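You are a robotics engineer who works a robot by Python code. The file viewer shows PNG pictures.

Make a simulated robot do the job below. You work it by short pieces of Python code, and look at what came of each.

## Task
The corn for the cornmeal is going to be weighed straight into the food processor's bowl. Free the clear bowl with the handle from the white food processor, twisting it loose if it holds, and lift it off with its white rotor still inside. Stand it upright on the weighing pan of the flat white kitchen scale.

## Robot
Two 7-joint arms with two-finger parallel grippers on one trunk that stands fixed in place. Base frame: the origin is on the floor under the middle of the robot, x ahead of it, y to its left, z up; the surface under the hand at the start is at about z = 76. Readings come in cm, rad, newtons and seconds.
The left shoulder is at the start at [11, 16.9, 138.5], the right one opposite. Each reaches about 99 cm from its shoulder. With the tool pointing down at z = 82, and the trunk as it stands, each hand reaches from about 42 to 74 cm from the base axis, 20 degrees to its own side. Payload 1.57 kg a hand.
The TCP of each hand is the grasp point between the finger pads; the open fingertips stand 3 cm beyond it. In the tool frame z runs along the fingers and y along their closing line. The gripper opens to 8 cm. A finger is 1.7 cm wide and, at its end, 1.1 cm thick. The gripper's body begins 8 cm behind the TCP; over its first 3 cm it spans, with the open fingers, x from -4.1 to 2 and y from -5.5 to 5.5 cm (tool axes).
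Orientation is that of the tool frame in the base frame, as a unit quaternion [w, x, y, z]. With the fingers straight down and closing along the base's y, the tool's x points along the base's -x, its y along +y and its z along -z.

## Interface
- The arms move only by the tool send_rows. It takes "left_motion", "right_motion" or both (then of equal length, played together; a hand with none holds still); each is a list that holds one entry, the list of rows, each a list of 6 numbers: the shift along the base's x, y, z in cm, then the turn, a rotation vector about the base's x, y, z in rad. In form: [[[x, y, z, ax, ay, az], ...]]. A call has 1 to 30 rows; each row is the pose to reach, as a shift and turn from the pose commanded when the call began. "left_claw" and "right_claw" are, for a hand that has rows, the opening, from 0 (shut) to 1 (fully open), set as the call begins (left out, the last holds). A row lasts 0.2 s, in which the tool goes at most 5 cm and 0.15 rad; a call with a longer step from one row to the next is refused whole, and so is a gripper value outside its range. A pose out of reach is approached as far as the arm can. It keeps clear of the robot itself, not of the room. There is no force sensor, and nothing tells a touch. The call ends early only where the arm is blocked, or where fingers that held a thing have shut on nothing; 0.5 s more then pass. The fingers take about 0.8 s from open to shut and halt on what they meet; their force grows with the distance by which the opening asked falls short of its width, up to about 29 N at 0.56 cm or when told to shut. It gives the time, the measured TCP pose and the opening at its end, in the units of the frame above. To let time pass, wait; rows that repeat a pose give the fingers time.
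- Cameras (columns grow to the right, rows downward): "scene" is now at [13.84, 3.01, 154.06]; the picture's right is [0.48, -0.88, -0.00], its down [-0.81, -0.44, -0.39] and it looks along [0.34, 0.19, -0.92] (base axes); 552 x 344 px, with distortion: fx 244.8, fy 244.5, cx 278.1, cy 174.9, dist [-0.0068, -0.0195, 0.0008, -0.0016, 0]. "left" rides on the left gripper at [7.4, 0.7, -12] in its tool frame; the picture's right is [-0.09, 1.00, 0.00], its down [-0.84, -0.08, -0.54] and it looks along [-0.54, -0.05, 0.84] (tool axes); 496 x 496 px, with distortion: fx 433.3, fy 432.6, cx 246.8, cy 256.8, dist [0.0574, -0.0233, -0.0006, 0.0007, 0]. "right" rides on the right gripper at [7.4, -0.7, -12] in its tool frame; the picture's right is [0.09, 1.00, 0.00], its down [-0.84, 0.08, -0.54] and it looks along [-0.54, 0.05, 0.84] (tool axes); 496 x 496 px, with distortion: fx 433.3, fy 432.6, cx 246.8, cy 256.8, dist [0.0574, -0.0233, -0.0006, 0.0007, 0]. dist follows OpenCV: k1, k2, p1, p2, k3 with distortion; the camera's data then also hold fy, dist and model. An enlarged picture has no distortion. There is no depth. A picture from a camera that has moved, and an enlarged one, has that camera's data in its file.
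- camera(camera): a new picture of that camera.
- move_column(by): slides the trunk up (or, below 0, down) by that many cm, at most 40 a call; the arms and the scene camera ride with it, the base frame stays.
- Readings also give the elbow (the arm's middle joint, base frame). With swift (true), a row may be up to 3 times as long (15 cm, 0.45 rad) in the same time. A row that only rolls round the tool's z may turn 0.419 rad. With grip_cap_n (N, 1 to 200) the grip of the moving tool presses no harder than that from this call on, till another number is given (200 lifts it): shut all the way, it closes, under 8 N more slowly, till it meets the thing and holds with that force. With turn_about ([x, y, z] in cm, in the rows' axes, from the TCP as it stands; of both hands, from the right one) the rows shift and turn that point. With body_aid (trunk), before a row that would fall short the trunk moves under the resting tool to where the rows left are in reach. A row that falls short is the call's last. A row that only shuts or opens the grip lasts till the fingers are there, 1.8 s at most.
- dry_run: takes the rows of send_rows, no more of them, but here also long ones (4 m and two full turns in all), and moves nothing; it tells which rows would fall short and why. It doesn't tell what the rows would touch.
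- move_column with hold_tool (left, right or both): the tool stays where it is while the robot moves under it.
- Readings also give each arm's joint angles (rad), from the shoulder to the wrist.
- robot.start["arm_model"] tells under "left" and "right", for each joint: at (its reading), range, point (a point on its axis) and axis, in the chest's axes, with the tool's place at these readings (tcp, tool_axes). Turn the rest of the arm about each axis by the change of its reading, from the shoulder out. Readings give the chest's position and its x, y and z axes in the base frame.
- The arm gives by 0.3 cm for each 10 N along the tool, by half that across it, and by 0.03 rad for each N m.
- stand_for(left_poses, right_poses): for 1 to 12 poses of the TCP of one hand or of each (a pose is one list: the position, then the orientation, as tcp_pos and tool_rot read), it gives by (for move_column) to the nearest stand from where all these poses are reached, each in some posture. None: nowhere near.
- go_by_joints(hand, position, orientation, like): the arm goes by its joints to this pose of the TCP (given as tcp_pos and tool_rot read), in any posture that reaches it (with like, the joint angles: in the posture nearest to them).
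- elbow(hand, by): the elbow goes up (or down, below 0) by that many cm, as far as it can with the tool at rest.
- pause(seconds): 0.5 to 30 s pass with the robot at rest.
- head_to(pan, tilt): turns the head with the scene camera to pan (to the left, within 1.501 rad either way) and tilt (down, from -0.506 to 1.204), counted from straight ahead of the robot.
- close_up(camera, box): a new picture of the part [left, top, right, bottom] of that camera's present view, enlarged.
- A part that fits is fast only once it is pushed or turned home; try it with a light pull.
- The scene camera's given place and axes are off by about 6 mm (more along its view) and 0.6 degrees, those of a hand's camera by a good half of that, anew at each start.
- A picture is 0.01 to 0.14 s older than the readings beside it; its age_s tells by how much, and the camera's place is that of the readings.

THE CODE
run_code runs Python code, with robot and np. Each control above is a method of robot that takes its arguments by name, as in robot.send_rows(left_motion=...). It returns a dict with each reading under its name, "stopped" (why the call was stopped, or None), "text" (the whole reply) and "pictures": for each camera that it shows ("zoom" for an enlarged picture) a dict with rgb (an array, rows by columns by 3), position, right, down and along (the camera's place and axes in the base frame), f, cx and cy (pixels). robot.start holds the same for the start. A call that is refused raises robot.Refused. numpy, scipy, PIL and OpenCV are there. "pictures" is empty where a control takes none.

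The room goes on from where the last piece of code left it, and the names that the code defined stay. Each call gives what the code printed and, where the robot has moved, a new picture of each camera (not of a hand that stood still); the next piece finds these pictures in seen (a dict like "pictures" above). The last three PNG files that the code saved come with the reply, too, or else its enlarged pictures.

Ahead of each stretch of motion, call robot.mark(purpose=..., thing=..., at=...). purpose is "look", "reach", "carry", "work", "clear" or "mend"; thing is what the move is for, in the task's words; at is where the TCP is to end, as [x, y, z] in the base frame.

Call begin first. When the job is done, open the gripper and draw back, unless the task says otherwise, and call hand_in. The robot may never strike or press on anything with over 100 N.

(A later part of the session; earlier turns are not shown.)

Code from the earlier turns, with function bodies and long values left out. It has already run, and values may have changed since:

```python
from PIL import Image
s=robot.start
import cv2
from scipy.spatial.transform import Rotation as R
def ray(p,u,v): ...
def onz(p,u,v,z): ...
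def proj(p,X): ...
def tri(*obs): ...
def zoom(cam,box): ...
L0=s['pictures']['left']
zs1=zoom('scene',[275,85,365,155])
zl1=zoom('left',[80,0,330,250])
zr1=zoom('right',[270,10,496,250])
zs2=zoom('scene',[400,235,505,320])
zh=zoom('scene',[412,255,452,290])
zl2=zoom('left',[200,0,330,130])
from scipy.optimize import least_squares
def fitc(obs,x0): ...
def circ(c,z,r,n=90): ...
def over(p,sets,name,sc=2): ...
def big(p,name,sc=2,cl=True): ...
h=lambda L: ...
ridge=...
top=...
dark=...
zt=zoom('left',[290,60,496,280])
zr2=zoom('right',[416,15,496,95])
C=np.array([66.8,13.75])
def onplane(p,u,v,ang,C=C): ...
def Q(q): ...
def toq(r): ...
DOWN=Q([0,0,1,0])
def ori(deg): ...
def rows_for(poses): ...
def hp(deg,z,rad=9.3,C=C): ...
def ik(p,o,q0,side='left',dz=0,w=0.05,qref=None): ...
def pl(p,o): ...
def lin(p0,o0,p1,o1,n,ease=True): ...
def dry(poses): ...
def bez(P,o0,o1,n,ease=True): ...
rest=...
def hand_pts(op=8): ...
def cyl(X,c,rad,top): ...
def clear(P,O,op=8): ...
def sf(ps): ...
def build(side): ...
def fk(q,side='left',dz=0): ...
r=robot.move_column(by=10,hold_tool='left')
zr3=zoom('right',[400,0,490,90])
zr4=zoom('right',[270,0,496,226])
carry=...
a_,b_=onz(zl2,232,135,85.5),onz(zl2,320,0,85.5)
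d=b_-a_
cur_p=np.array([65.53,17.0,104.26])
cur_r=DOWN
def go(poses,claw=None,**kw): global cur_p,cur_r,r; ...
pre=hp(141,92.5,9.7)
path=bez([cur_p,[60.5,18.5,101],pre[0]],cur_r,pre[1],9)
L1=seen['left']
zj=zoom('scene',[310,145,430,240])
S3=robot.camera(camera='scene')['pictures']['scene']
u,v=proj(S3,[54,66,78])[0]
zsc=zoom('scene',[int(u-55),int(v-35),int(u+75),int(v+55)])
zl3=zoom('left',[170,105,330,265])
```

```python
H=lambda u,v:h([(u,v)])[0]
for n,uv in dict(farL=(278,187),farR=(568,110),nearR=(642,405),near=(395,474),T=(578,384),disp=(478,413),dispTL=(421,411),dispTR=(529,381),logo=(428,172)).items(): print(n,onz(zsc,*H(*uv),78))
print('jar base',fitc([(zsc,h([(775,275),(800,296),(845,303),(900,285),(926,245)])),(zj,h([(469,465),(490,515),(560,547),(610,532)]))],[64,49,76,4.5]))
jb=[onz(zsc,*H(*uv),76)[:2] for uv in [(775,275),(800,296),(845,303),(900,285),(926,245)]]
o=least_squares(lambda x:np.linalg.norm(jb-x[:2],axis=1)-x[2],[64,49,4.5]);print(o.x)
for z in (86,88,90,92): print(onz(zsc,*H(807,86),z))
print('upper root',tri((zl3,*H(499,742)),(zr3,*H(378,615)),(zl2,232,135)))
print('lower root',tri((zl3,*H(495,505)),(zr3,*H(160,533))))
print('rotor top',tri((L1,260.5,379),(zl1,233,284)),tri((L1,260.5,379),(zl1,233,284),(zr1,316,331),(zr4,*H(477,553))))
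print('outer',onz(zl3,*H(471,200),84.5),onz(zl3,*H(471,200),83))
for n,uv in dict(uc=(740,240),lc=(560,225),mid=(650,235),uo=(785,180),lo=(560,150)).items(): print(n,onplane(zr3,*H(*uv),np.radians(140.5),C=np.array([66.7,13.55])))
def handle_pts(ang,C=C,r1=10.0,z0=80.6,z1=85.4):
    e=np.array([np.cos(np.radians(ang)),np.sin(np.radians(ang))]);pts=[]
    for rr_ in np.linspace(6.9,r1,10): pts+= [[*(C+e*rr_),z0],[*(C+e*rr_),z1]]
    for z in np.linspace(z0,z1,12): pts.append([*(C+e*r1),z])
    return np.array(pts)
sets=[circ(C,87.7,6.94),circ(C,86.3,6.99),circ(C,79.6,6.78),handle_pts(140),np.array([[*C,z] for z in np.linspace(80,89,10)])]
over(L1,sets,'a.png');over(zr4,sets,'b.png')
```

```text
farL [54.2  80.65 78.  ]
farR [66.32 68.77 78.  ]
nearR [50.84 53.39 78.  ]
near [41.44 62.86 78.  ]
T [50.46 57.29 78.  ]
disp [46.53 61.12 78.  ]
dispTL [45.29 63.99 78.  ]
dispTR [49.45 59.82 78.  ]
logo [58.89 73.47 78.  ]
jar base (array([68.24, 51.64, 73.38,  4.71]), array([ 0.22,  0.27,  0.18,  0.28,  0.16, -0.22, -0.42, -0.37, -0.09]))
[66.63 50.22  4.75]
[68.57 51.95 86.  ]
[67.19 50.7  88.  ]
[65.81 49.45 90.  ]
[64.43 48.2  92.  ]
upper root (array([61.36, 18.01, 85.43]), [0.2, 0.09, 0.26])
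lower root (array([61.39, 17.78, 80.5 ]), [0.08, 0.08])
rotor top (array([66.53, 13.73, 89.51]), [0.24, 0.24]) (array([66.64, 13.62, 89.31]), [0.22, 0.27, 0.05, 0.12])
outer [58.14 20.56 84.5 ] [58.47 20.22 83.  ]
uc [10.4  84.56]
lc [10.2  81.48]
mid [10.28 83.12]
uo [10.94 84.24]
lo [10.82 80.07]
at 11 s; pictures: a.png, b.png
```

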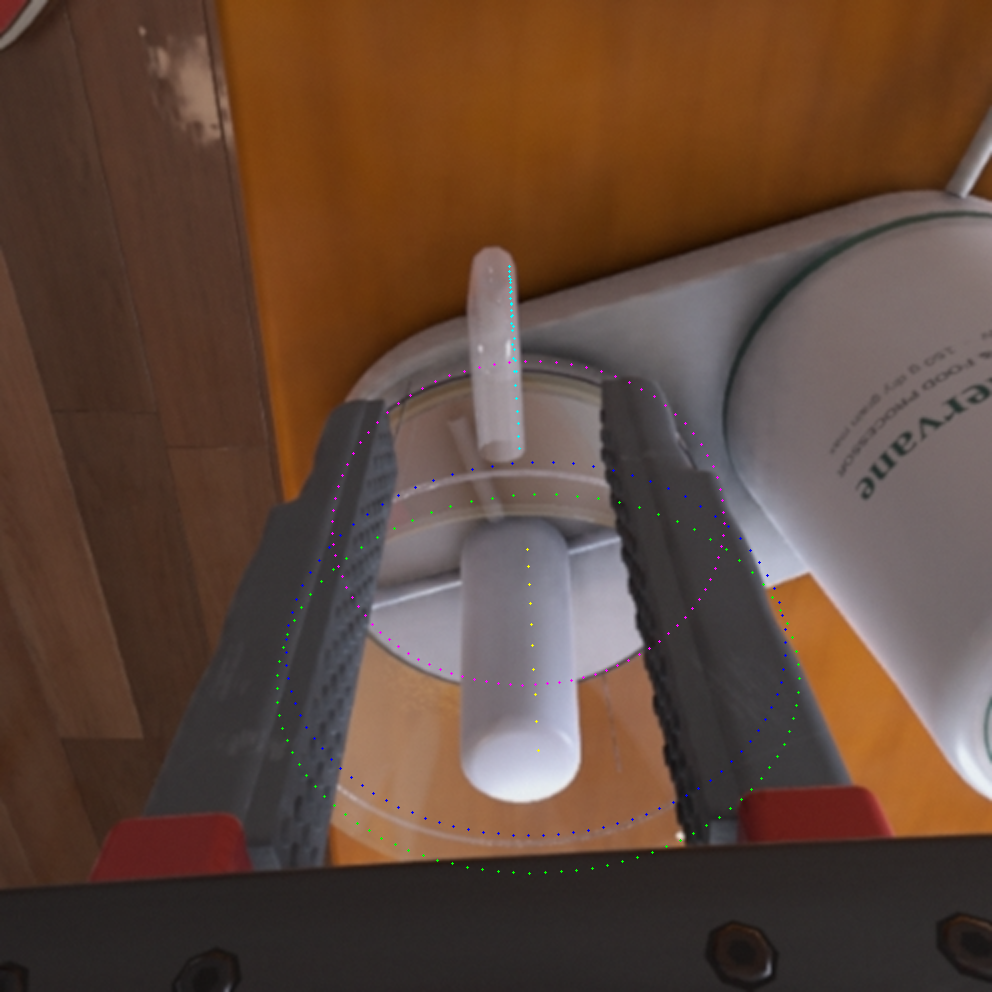

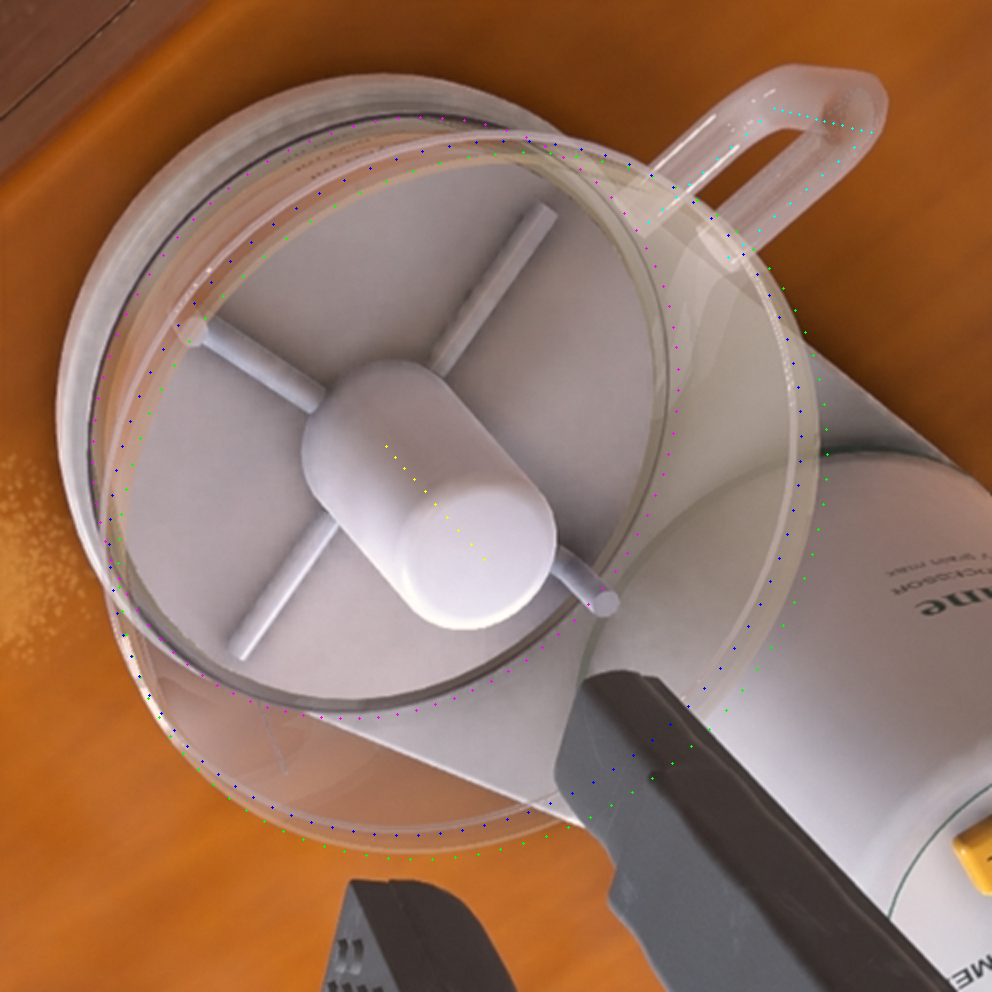

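```python
def corr(p,x):
    M=np.array([p['right'],p['down'],p['along']]).T;M2=M@R.from_rotvec(x[3:]).as_matrix()
    d=dict(p);d['position']=np.array(p['position'])+M@x[:3];d['right'],d['down'],d['along']=M2.T;return d
for p_,k in ((zl1,0),(zl2,0),(zl3,0),(L1,0),(L0,0),(zt,0),(zr1,1),(zr2,1),(zr3,1),(zr4,1),(zs1,2),(zs2,2),(zh,2),(zsc,2),(zj,2)): p_['k']=k
ridge2=ridge+[(zl3,h([(165,890),(300,845),(450,815),(600,810),(820,842)])),(L1,h([(345,795),(420,830),(520,843),(620,828)])),
 (zr4,h([(105,480),(210,270),(350,165),(500,131),(650,172),(760,295),(795,420),(770,600),(520,808),(400,830),(260,800)])),(zs1,h([(620,108),(720,132),(812,230),(640,443),(500,395),(750,418)]))]
top2=top+[(zl3,h([(165,985),(350,945),(560,929),(850,958)])),(zr4,h([(820,440),(790,610),(540,828),(400,852),(250,812)])),(zs1,h([(620,82),(740,110),(825,210),(500,115)]))]
dark2=dark+[(zl3,h([(150,612),(300,530),(600,490),(805,535)])),(L1,h([(375,630),(450,677),(610,670)])),(zr4,h([(90,440),(160,245),(300,140),(420,113),(670,380),(600,600),(350,713),(200,675)]))]
PTS=[[(L1,260.5,379),(zl1,233,284),(zr1,316,331),(zr4,*H(477,553)),(zs1,318,106),(zs2,325,146)],
 [(zl3,*H(499,742)),(zr3,*H(378,615)),(zr2,*H(890,805)),(zh,*H(583,268))],
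 [(zl3,*H(495,505)),(zr3,*H(160,533)),(zr2,*H(487,655)),(zh,*H(437,387))],
 [(zl1,*H(775,562)),(zr1,*H(752,685)),(zr4,*H(606,602)),(zh,*H(880,122)),(zs1,*H(501,228))],
 [(zl1,*H(198,354)),(zr1,*H(277,376)),(zr4,*H(193,331)),(zs1,*H(712,441))],
 [(zl1,*H(598,128)),(zr1,*H(695,230)),(zr4,*H(549,209)),(zl3,*H(358,638)),(zh,*H(533,505))]]
def bres(x):
    cam=x[:18].reshape(3,6);c=x[18:20];out=[]
    for k,(sp,sr) in enumerate(((.25,.005),(.25,.005),(.5,.009))): out+=list(cam[k,:3]/sp)+list(cam[k,3:]/sr)
    for i,ob in enumerate((ridge2,top2,dark2)):
        for p,pts in ob:
            pc=corr(p,cam[p['k']]);out+=[(np.linalg.norm(onz(pc,u,v,x[20+2*i])[:2]-c)-x[21+2*i])/(.2 if p['k']==2 else .12) for u,v in pts]
    for i,ob in enumerate(PTS):
        X=x[26+3*i:29+3*i]
        for p,u,v in ob:
            o,d=ray(corr(p,cam[p['k']]),u,v);out+=list(np.cross(d,X-o)/(.12 if p['k']==2 else .07))
    pc=corr(zl3,cam[0]);tp=np.array(r['left_tcp_pos']);to=Q(r['left_tool_rot'])
    f=[to.inv().apply(onz(pc,*H(*uv),tp[2]-3)-tp) for uv in ((140,585),(810,527))]
    out+=[(f[0][1]+f[1][1])/2/.05,(f[0][0]-f[1][0])/.05]
    bres.f=f
    return out
x0=np.r_[np.zeros(18),C,86.3,7,87.7,6.9,79.6,6.8,np.concatenate([tri(*o)[0] for o in PTS])]
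ba=least_squares(bres,x0,loss='soft_l1');x=ba.x;CAM=x[:18].reshape(3,6)
print(CAM[:,:3],np.degrees(CAM[:,3:]));print(x[18:26]);print(x[26:].reshape(-1,3),np.sqrt(np.mean(np.square(ba.fun))),bres.f)
pc=corr(zl3,CAM[0]);X=onz(pc,*H(471,200),84.5);d=X[:2]-x[18:20];print(X,np.linalg.norm(d),np.degrees(np.arctan2(d[1],d[0])))
for n,uv in dict(uc=(740,240),lc=(560,225),mid=(650,235),uo=(785,180),lo=(560,150)).items(): print(n,onplane(corr(zr3,CAM[1]),*H(*uv),np.arctan2(d[1],d[0]),C=x[18:20]))
for n,(u,v) in dict(ur=(213,180),uc=(172,195),lc=(168,229),lr=(212,219),out=(161,210),inn=(177,210)).items(): print('zs1',n,onplane(corr(zs1,CAM[2]),u,v,np.arctan2(d[1],d[0]),C=x[18:20]))
```

```text
[[-0.02 -0.25 -0.51]
 [ 0.09 -0.3  -0.1 ]
 [-0.16  0.11  0.05]] [[ 0.25  0.03 -0.04]
 [ 0.08  0.5  -0.09]
 [-0.09 -0.36  0.22]]
[66.11 13.85 86.88  6.9  88.28  6.8  80.19  6.66]
[[66.14 13.84 89.54]
 [60.86 18.23 85.68]
 [60.94 18.16 80.67]
 [68.49 19.01 83.42]
 [63.71  8.71 83.39]
 [60.93 16.28 80.92]] 0.5967305926746799 [array([ 0.97, -2.02,  3.  ]), array([0.99, 2.13, 3.01])]
[57.77 20.88 84.5 ] 10.910432425805203 139.83659982161
uc [10.4  84.49]
lc [10.21 81.44]
mid [10.29 83.06]
uo [10.94 84.15]
lo [10.84 80.01]
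zs1 ur [ 7.06 85.27]
zs1 uc [10.08 85.1 ]
zs1 lc [10.07 80.91]
zs1 lr [ 6.58 80.26]
zs1 out [10.8  83.69]
zs1 inn [ 9.54 83.01]
at 11 s; pictures: none, as the robot has not moved
```

```python
tp0,to0=np.array(s['left_tcp_pos']),Q(s['left_tool_rot']);tpr,tor=np.array(s['right_tcp_pos']),Q(s['right_tool_rot'])
tp1,to1=np.array(r['left_tcp_pos']),Q(r['left_tool_rot'])
FT=[(zt,(328,565),(320,745),tp0+to0.apply([0,4.02,3])),(zl1,(240,800),(276,945),tp0+to0.apply([0,-4.02,3])),(zl3,(140,585),(178,815),tp1+to1.apply([0,-2.02,3])),
    (zr1,(358,788),(323,940),tpr+tor.apply([0,4.02,3]))]
def bres2(x):
    out=bres(x);cam=x[:18].reshape(3,6);bres2.o=[]
    for p,a,b,X in FT:
        pc=corr(p,cam[p['k']]);A,B=onz(pc,*H(*a),X[2]),onz(pc,*H(*b),X[2]);out+=list(((A+B)/2-X)[:2]/.07);bres2.o.append([*((A+B)/2-X)[:2],np.linalg.norm(A-B)])
    return out
bres2(x0);print(np.array(bres2.o))
ba=least_squares(bres2,x,loss='soft_l1');x=ba.x;CAM=x[:18].reshape(3,6);print(np.array(bres2.o))
print(CAM[:,:3],np.degrees(CAM[:,3:]));print(x[18:26]);print(x[26:].reshape(-1,3),np.sqrt(np.mean(np.square(ba.fun))))
pc=corr(zl3,CAM[0]);X=onz(pc,*H(471,200),83);d=X[:2]-x[18:20];print(X,np.linalg.norm(d),np.degrees(np.arctan2(d[1],d[0])))
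for n,uv in dict(farL=(278,187),farR=(568,110),nearR=(642,405),near=(395,474),T=(578,384),dispTL=(421,411),dispTR=(529,381),logo=(428,172)).items(): print(n,onz(corr(zsc,CAM[2]),*H(*uv),78))
```

```text
[[ 0.31  0.    1.67]
 [ 0.3   0.12  1.61]
 [ 0.22 -0.17  1.63]
 [ 0.3  -0.23  1.63]]
[[-0.    0.1   1.7 ]
 [-0.    0.02  1.64]
 [-0.05 -0.01  1.66]
 [-0.01 -0.01  1.63]]
[[-0.04 -0.12 -0.55]
 [ 0.09 -0.2  -0.15]
 [-0.14  0.07 -0.03]] [[ 0.32  0.04 -0.09]
 [ 0.1   0.49 -0.14]
 [-0.08 -0.35  0.2 ]]
[66.15 13.83 86.99  6.89 88.39  6.8  80.29  6.66]
[[66.17 13.82 89.65]
 [60.89 18.2  85.8 ]
 [60.97 18.13 80.79]
 [68.52 18.99 83.53]
 [63.76  8.69 83.5 ]
 [60.97 16.25 81.04]] 0.5970737016896212
[58.16 20.49 83.  ] 10.40414328448524 140.21309417260298
farL [53.85 81.48 78.  ]
farR [65.94 69.46 78.  ]
nearR [50.42 54.05 78.  ]
near [41.04 63.6  78.  ]
T [50.04 57.97 78.  ]
dispTL [44.89 64.72 78.  ]
dispTR [49.04 60.52 78.  ]
logo [58.53 74.22 78.  ]
at 11 s; pictures: none, as the robot has not moved
```

```python
C=np.array([66.15,13.83]);A0=140.2;RG=10.0;ZG=83.3
g=hp(A0,ZG,RG,C);print(g[0],clear(*g,op=4))
path=bez([cur_p,[*g[0][:2],90],[*g[0][:2],87],g[0]],cur_r,g[1],7)
print(dry(path+[hp(a,ZG,RG,C) for a in (150,160,170,180)]))
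robot.mark(purpose='reach',thing='clear bowl with the handle',at=[float(x) for x in g[0]])
go(path)
robot.camera(camera='right')
```

```text
[58.47 20.23 83.3 ] (np.float64(1.2016141785052783), np.float64(2.021951545584969))
every row is in reach
stopped None t 12.6 pos [58.29, 20.1, 83.35] err [-0.18 -0.13  0.05] rot err [-0.11  0.04 -0.08] open 4.01 q [0.688, 0.164, -0.452, 0.244, -0.766, -0.552, -0.927] chest [0.47, 0.04, 140.05]
at 13 s; pictures: scene, left
```

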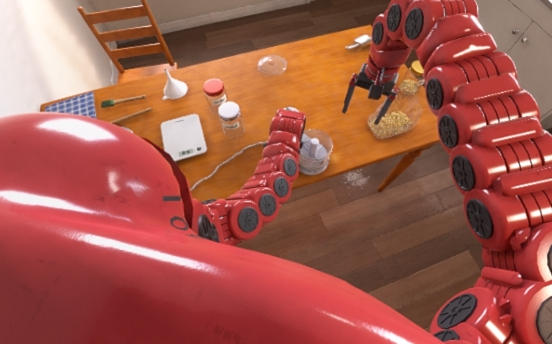

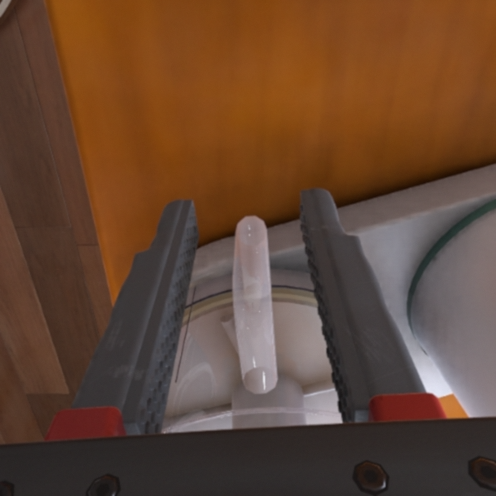

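```python
L2=seen['left'];pc=corr(L2,CAM[0]);tp=np.array(r['left_tcp_pos']);to=Q(r['left_tool_rot'])
print(to.inv().apply(onz(pc,260,380,85.8)-tp),to.inv().apply(onz(pc,251,232,81.5)-tp))
BOX=[270,0,496,226]
ref_r=zoom('right',BOX);big(ref_r,'a.png',cl=False)
ref_s=zoom('scene',[270,115,360,180]);big(ref_s,'b.png',cl=False)
```

```text
[-3.24  0.23 -2.45] [-0.02  0.24  1.85]
at 13 s; pictures: a.png, b.png
```

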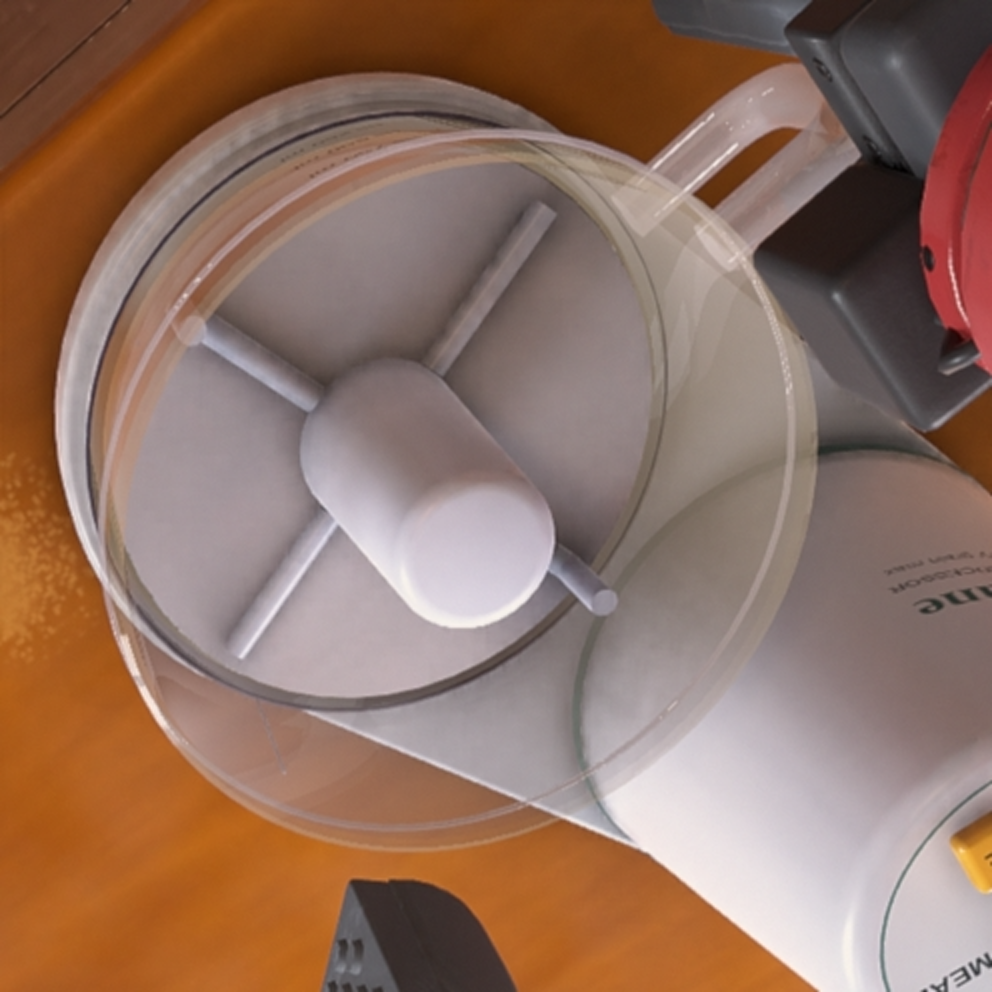

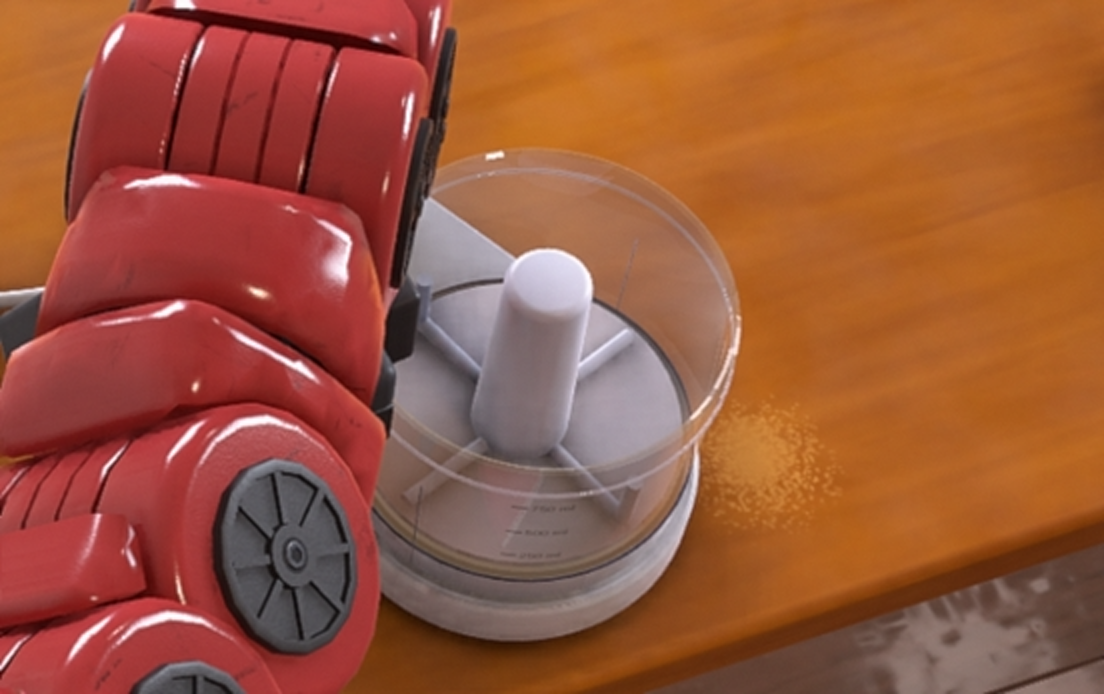

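```python
CB=C+[0.17,0.15]
robot.mark(purpose='reach',thing='clear bowl with the handle',at=[float(x) for x in hp(A0,ZG,RG,CB)[0]])
go([hp(A0,ZG,RG,CB)]*3,claw=0.0)
ref_l=robot.camera(camera='left')['pictures']['left']
robot.mark(purpose='work',thing='clear bowl with the handle',at=[float(x) for x in hp(A0+6,ZG,RG,CB)[0]])
go([hp(A0+a,ZG,RG,CB) for a in (1,2.5,4.3,6)])
def cmp(name='a.png'):
    z=zoom('right',BOX);big(z,name,cl=False)
    g0=cv2.cvtColor(ref_r['rgb'],cv2.COLOR_RGB2GRAY);g1=cv2.cvtColor(z['rgb'],cv2.COLOR_RGB2GRAY)
    Image.fromarray(cv2.resize(np.dstack([g0,g1,g1]),None,fx=2,fy=2)).save('b.png');return z
z_=cmp()
```

```text
stopped None t 13.3 pos [58.31, 20.36, 83.39] err [-0.33 -0.02  0.09] rot err [ 0.    0.   -0.08] open 1.13 q [0.691, 0.166, -0.45, 0.243, -0.761, -0.552, -0.923] chest [0.41, 0.05, 139.91]
stopped None t 14.8 pos [57.9, 19.59, 83.49] err [-0.11  0.05  0.19] rot err [-0.03 -0.11 -0.28] open 1.13 q [0.658, 0.154, -0.452, 0.262, -0.785, -0.557, -0.845] chest [0.56, -0.08, 139.89]
at 15 s; pictures: scene, left, a.png, b.png
```

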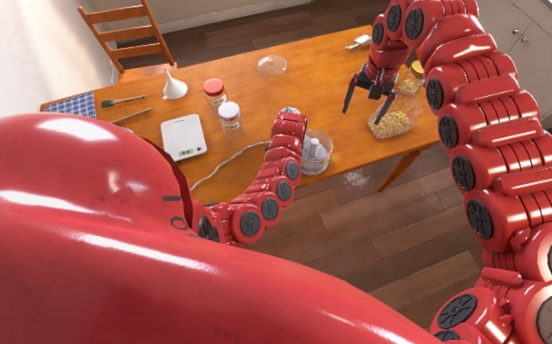

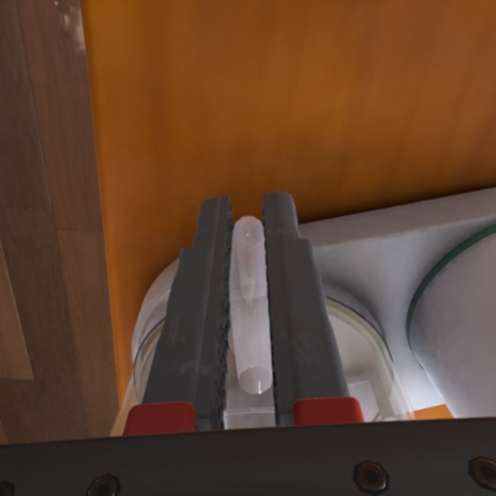

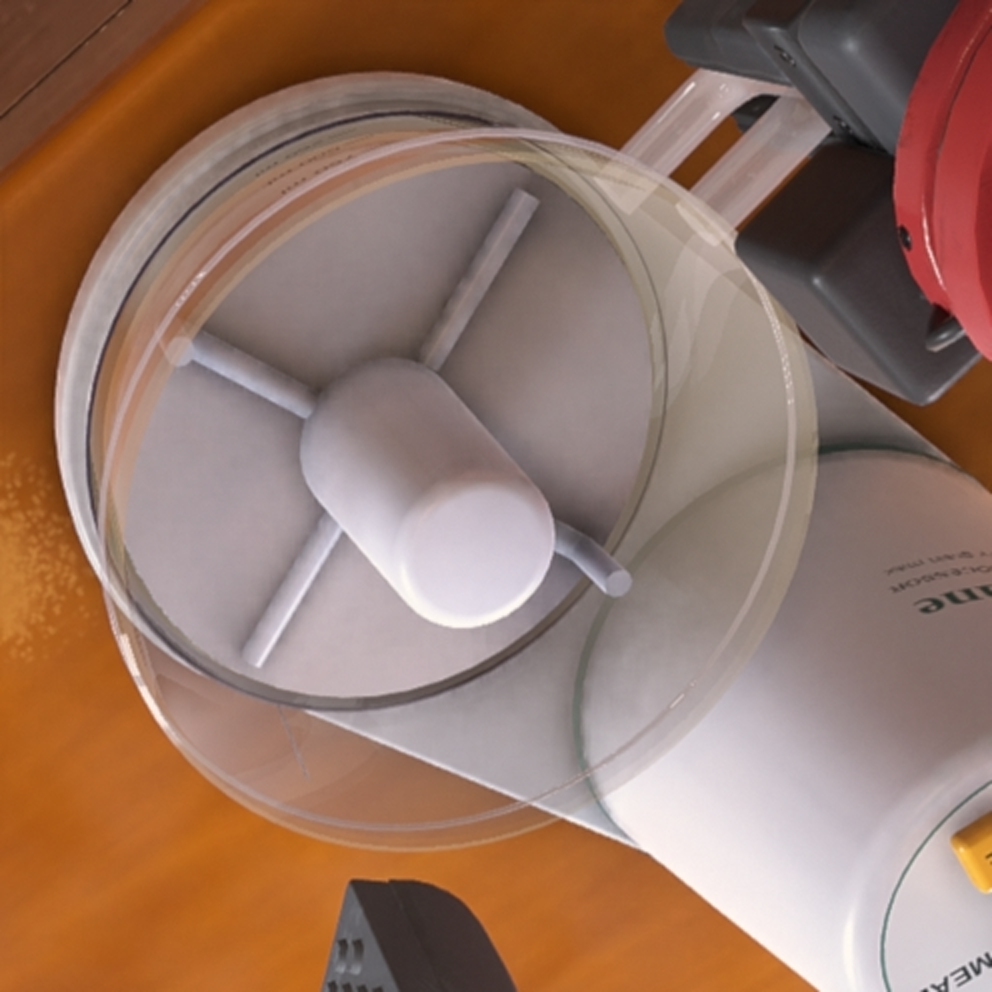

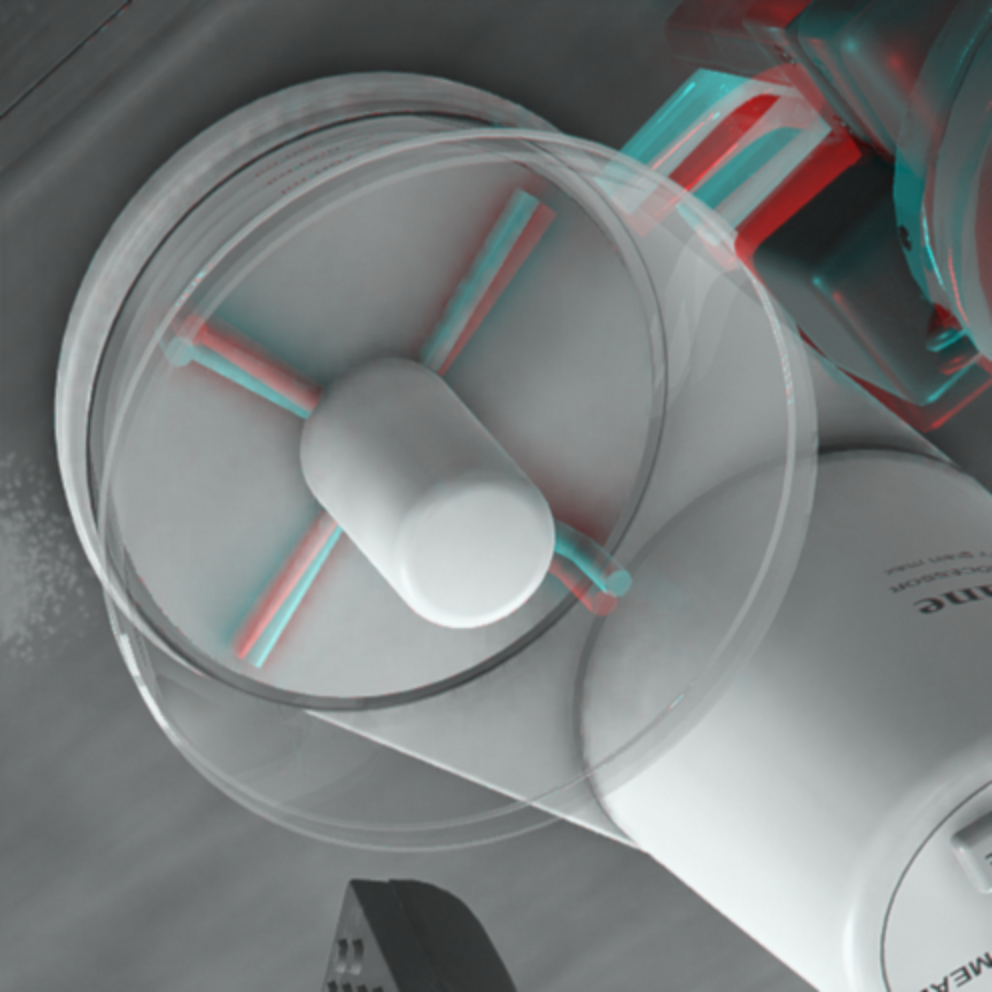

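```python
robot.mark(purpose='work',thing='clear bowl with the handle',at=[float(x) for x in hp(A0+22,ZG,RG,CB)[0]])
go([hp(A0+a,ZG,RG,CB) for a in (7.5,10,13,16,18.5,20.5,22)])
z_=cmp()
```

```text
stopped None t 16.5 pos [56.54, 17.14, 83.49] err [-0.26  0.1   0.19] rot err [-0.17 -0.32 -0.37] open 1.14 q [0.581, 0.129, -0.463, 0.29, -0.834, -0.564, -0.571] chest [0.52, -0.11, 139.89]
at 17 s; pictures: scene, left, a.png, b.png
```

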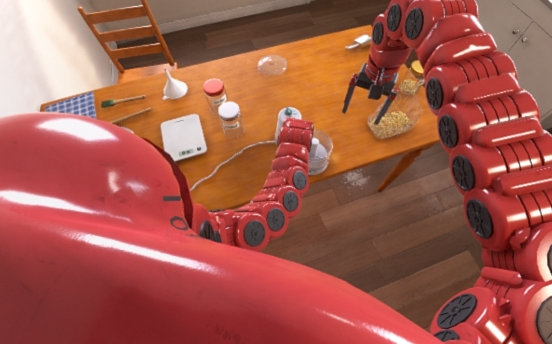

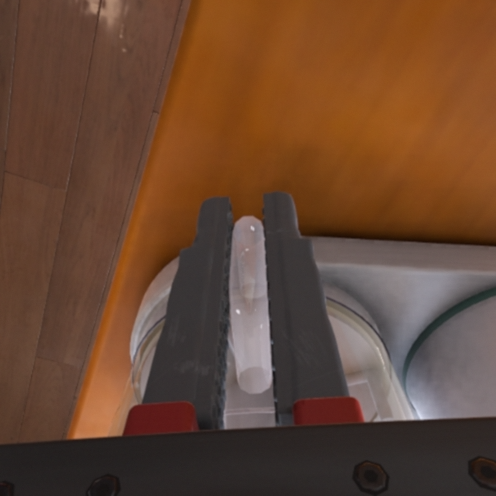

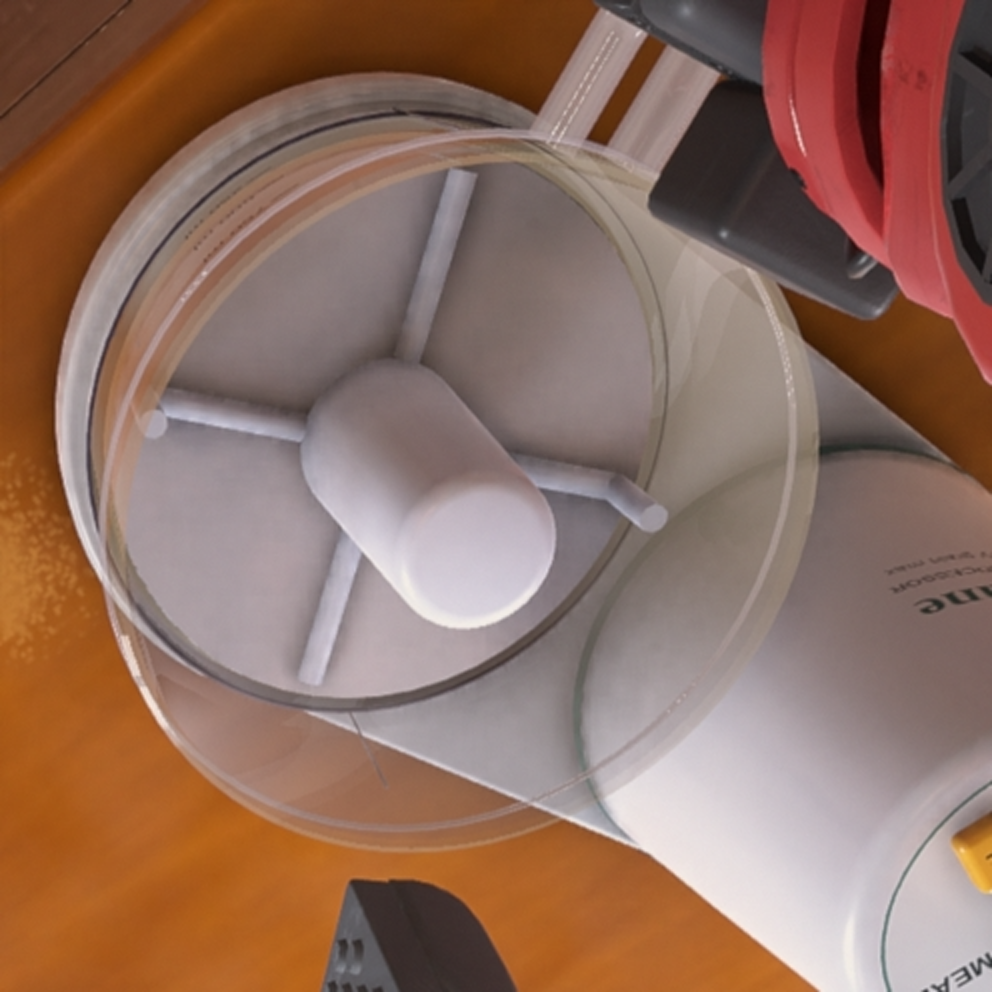

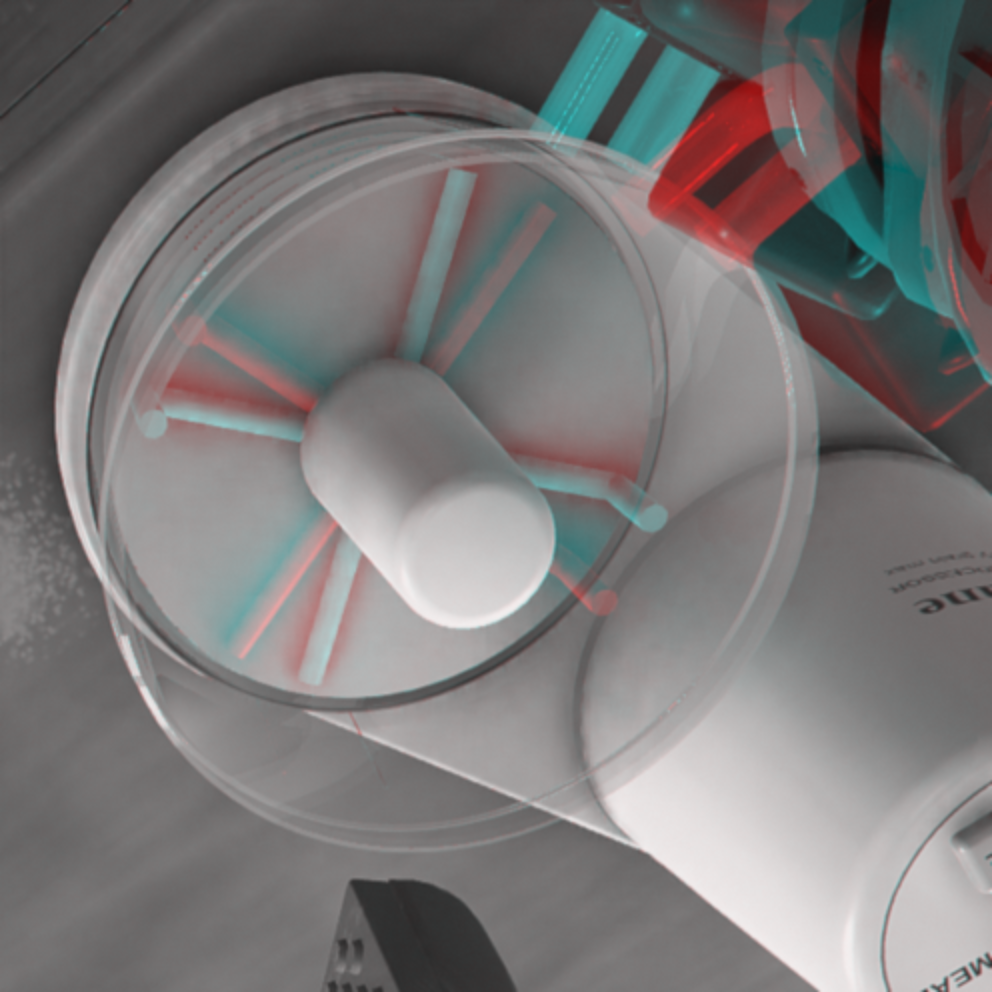

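```python
pc=corr(z_,CAM[1])
for a_,b_ in (((310,712),(620,840)),((808,345),(915,437))):
    d=onz(pc,*H(*b_),79.3)-onz(pc,*H(*a_),79.3);print(np.degrees(np.arctan2(d[1],d[0])))
robot.mark(purpose='work',thing='clear bowl with the handle',at=[float(x) for x in hp(A0+28,ZG,RG,CB)[0]])
go([hp(A0+a,ZG,RG,CB) for a in (23.2,25,26.8,28)])
z_=cmp()
```

```text
73.24387902787524
61.74324203187737
stopped None t 17.8 pos [56.39, 16.0, 83.37] err [-0.14 -0.02  0.07] rot err [-0.04 -0.34 -0.13] open 1.14 q [0.557, 0.124, -0.466, 0.295, -0.852, -0.564, -0.45] chest [0.51, -0.1, 139.89]
at 18 s; pictures: scene, left, a.png, b.png
```

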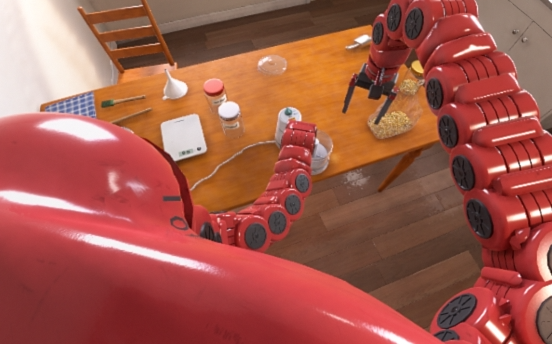

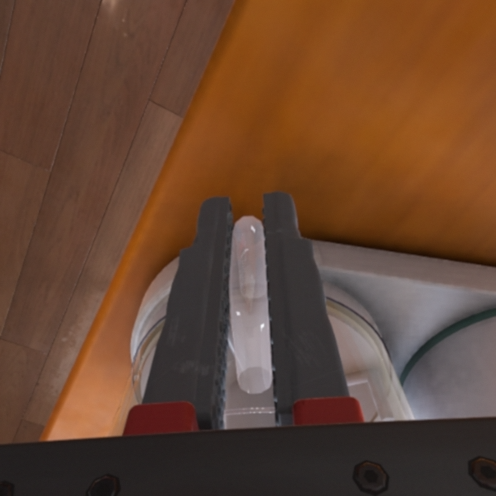

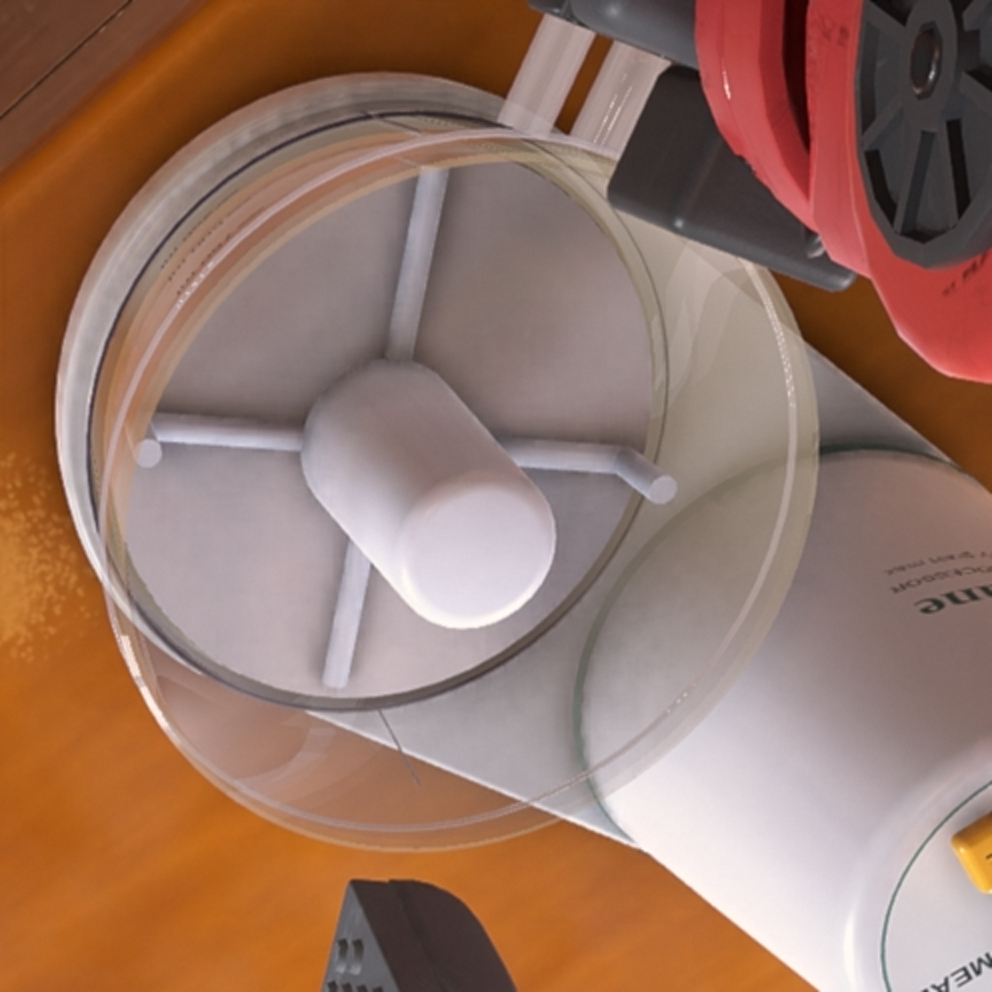

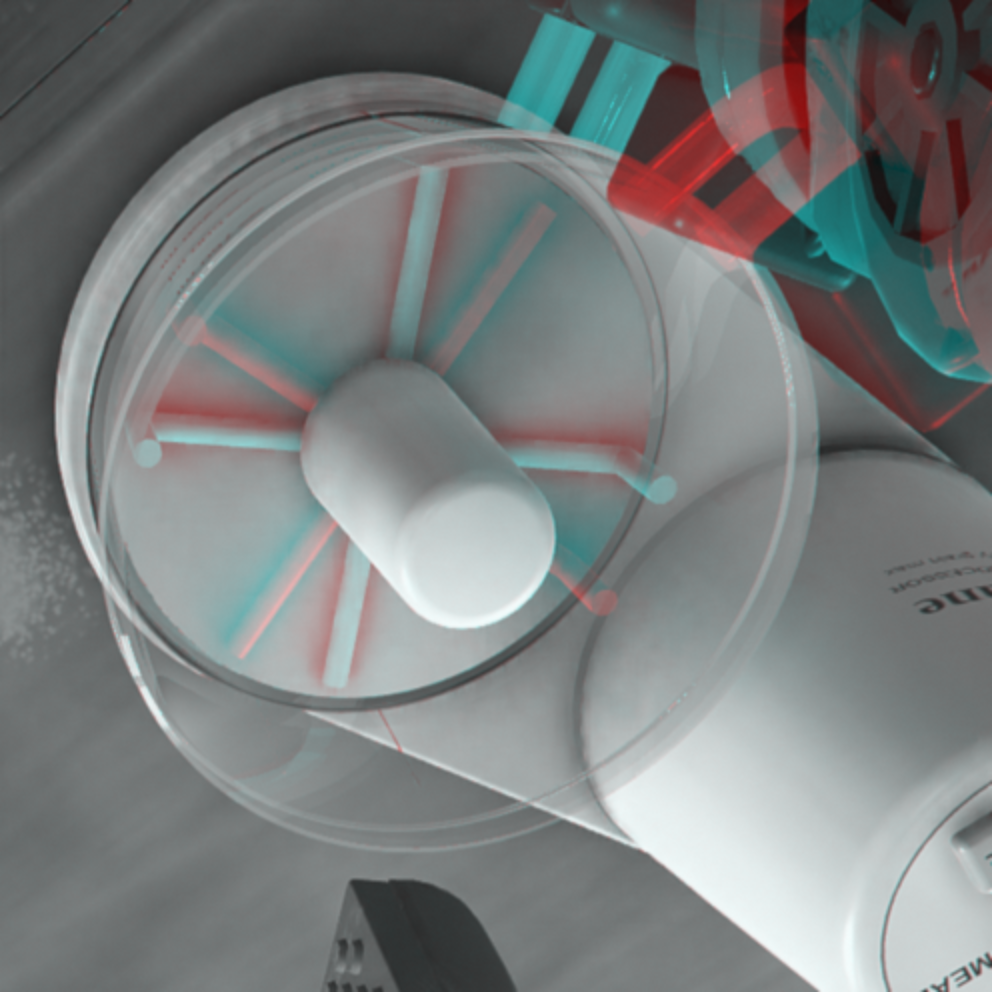

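```python
A1=A0+28
ref_r0=ref_r;ref_r=z_;ref_l2=seen['left']
robot.mark(purpose='work',thing='clear bowl with the handle',at=[float(x) for x in hp(A1,ZG+0.7,RG,CB)[0]])
go([hp(A1,ZG+z,RG,CB) for z in (0.2,0.45,0.7)])
z_=cmp()
g0=cv2.cvtColor(ref_l2['rgb'],cv2.COLOR_RGB2GRAY);g1=cv2.cvtColor(robot.camera(camera='left')['pictures']['left']['rgb'],cv2.COLOR_RGB2GRAY)
Image.fromarray(cv2.resize(np.dstack([g0,g1,g1]),None,fx=2,fy=2)).save('c.png')
```

```text
stopped None t 18.7 pos [56.24, 16.07, 83.83] err [-0.29  0.05 -0.17] rot err [-0.17  0.59 -0.02] open 1.14 q [0.555, 0.129, -0.468, 0.295, -0.852, -0.572, -0.445] chest [0.71, 0.18, 139.75]
at 19 s; pictures: scene, left, a.png, b.png, c.png
```

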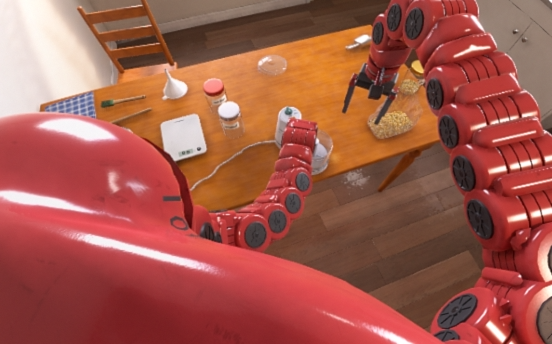

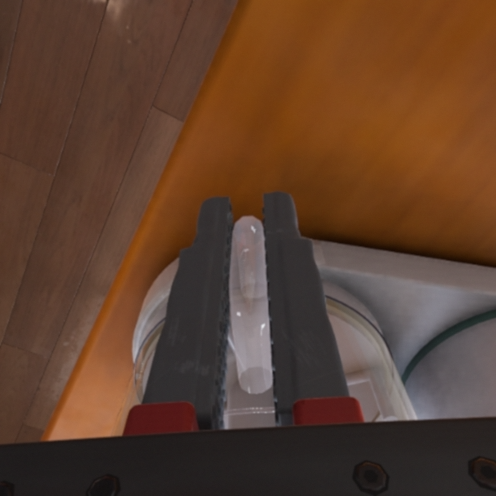

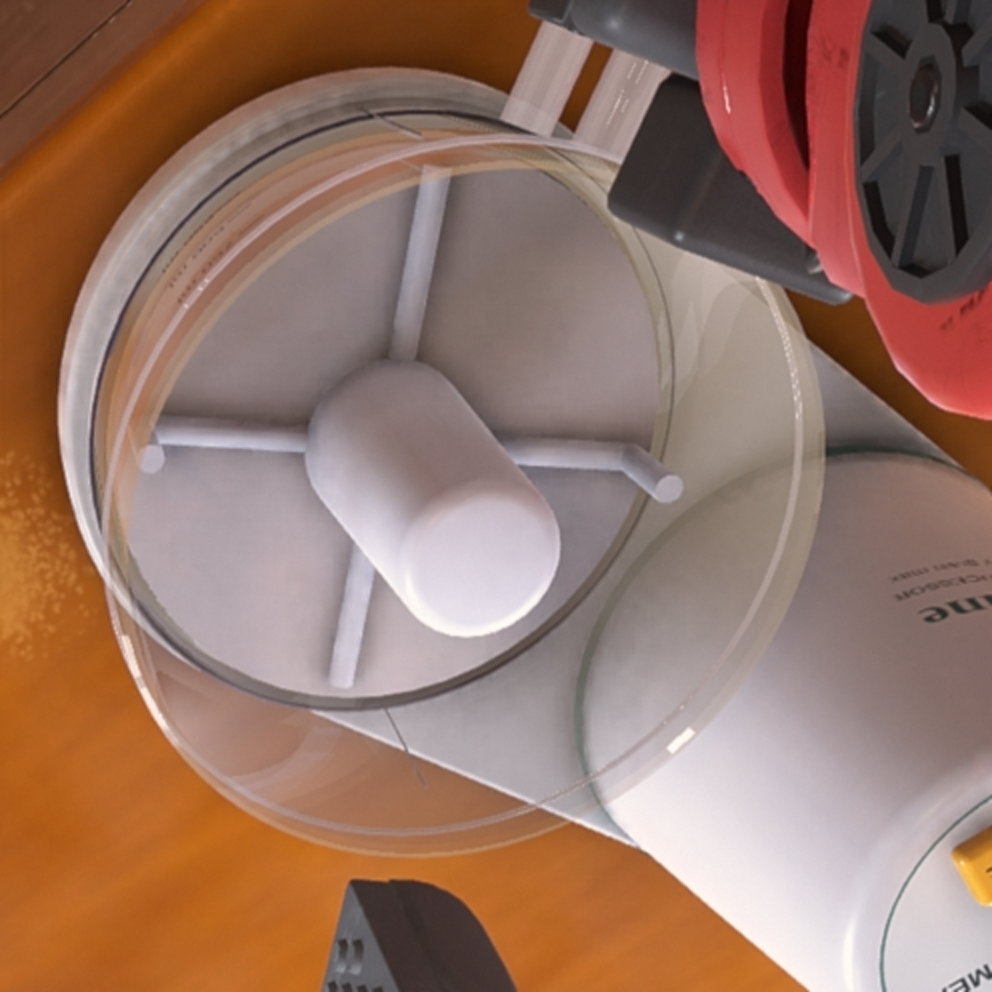

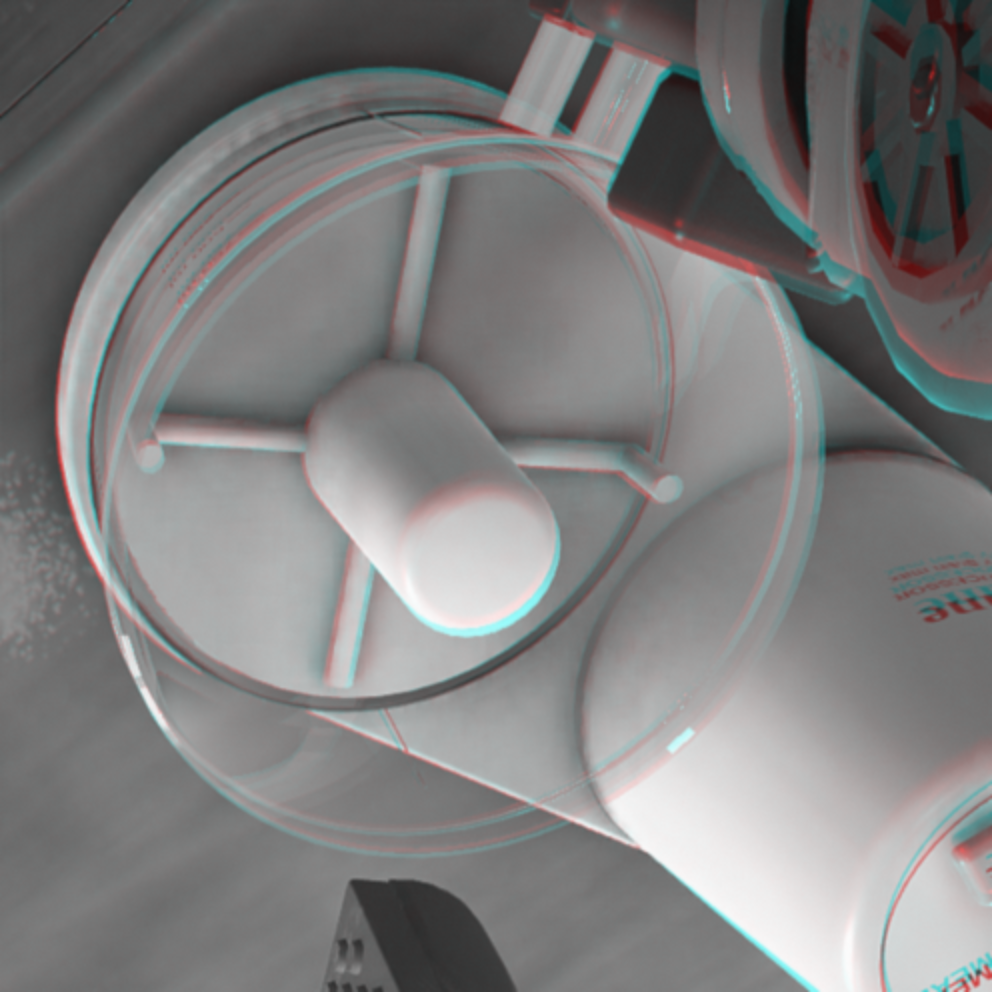

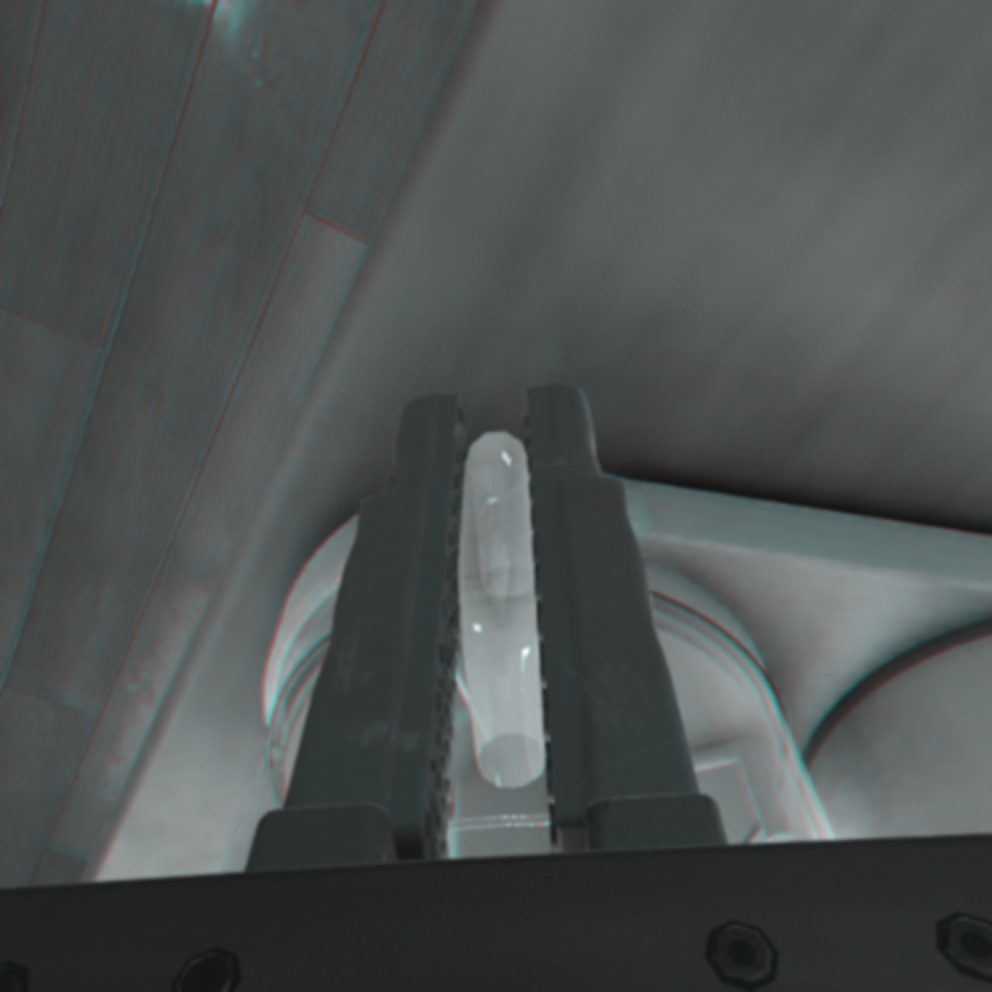

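```python
robot.mark(purpose='work',thing='clear bowl with the handle',at=[float(x) for x in hp(A0+37,ZG,RG,CB)[0]])
go([hp(A1,ZG+0.3,RG,CB),hp(A1+0.5,ZG,RG,CB)]+[hp(A0+a,ZG,RG,CB) for a in (30.5,33,35.3,37)])
z_=cmp()
```

```text
stopped None t 20.4 pos [55.94, 14.45, 83.42] err [-0.39 -0.02  0.12] rot err [-0.01 -0.34 -0.18] open 1.13 q [0.525, 0.122, -0.471, 0.297, -0.864, -0.562, -0.267] chest [0.31, 0.01, 139.81]
at 20 s; pictures: scene, left, a.png, b.png
```

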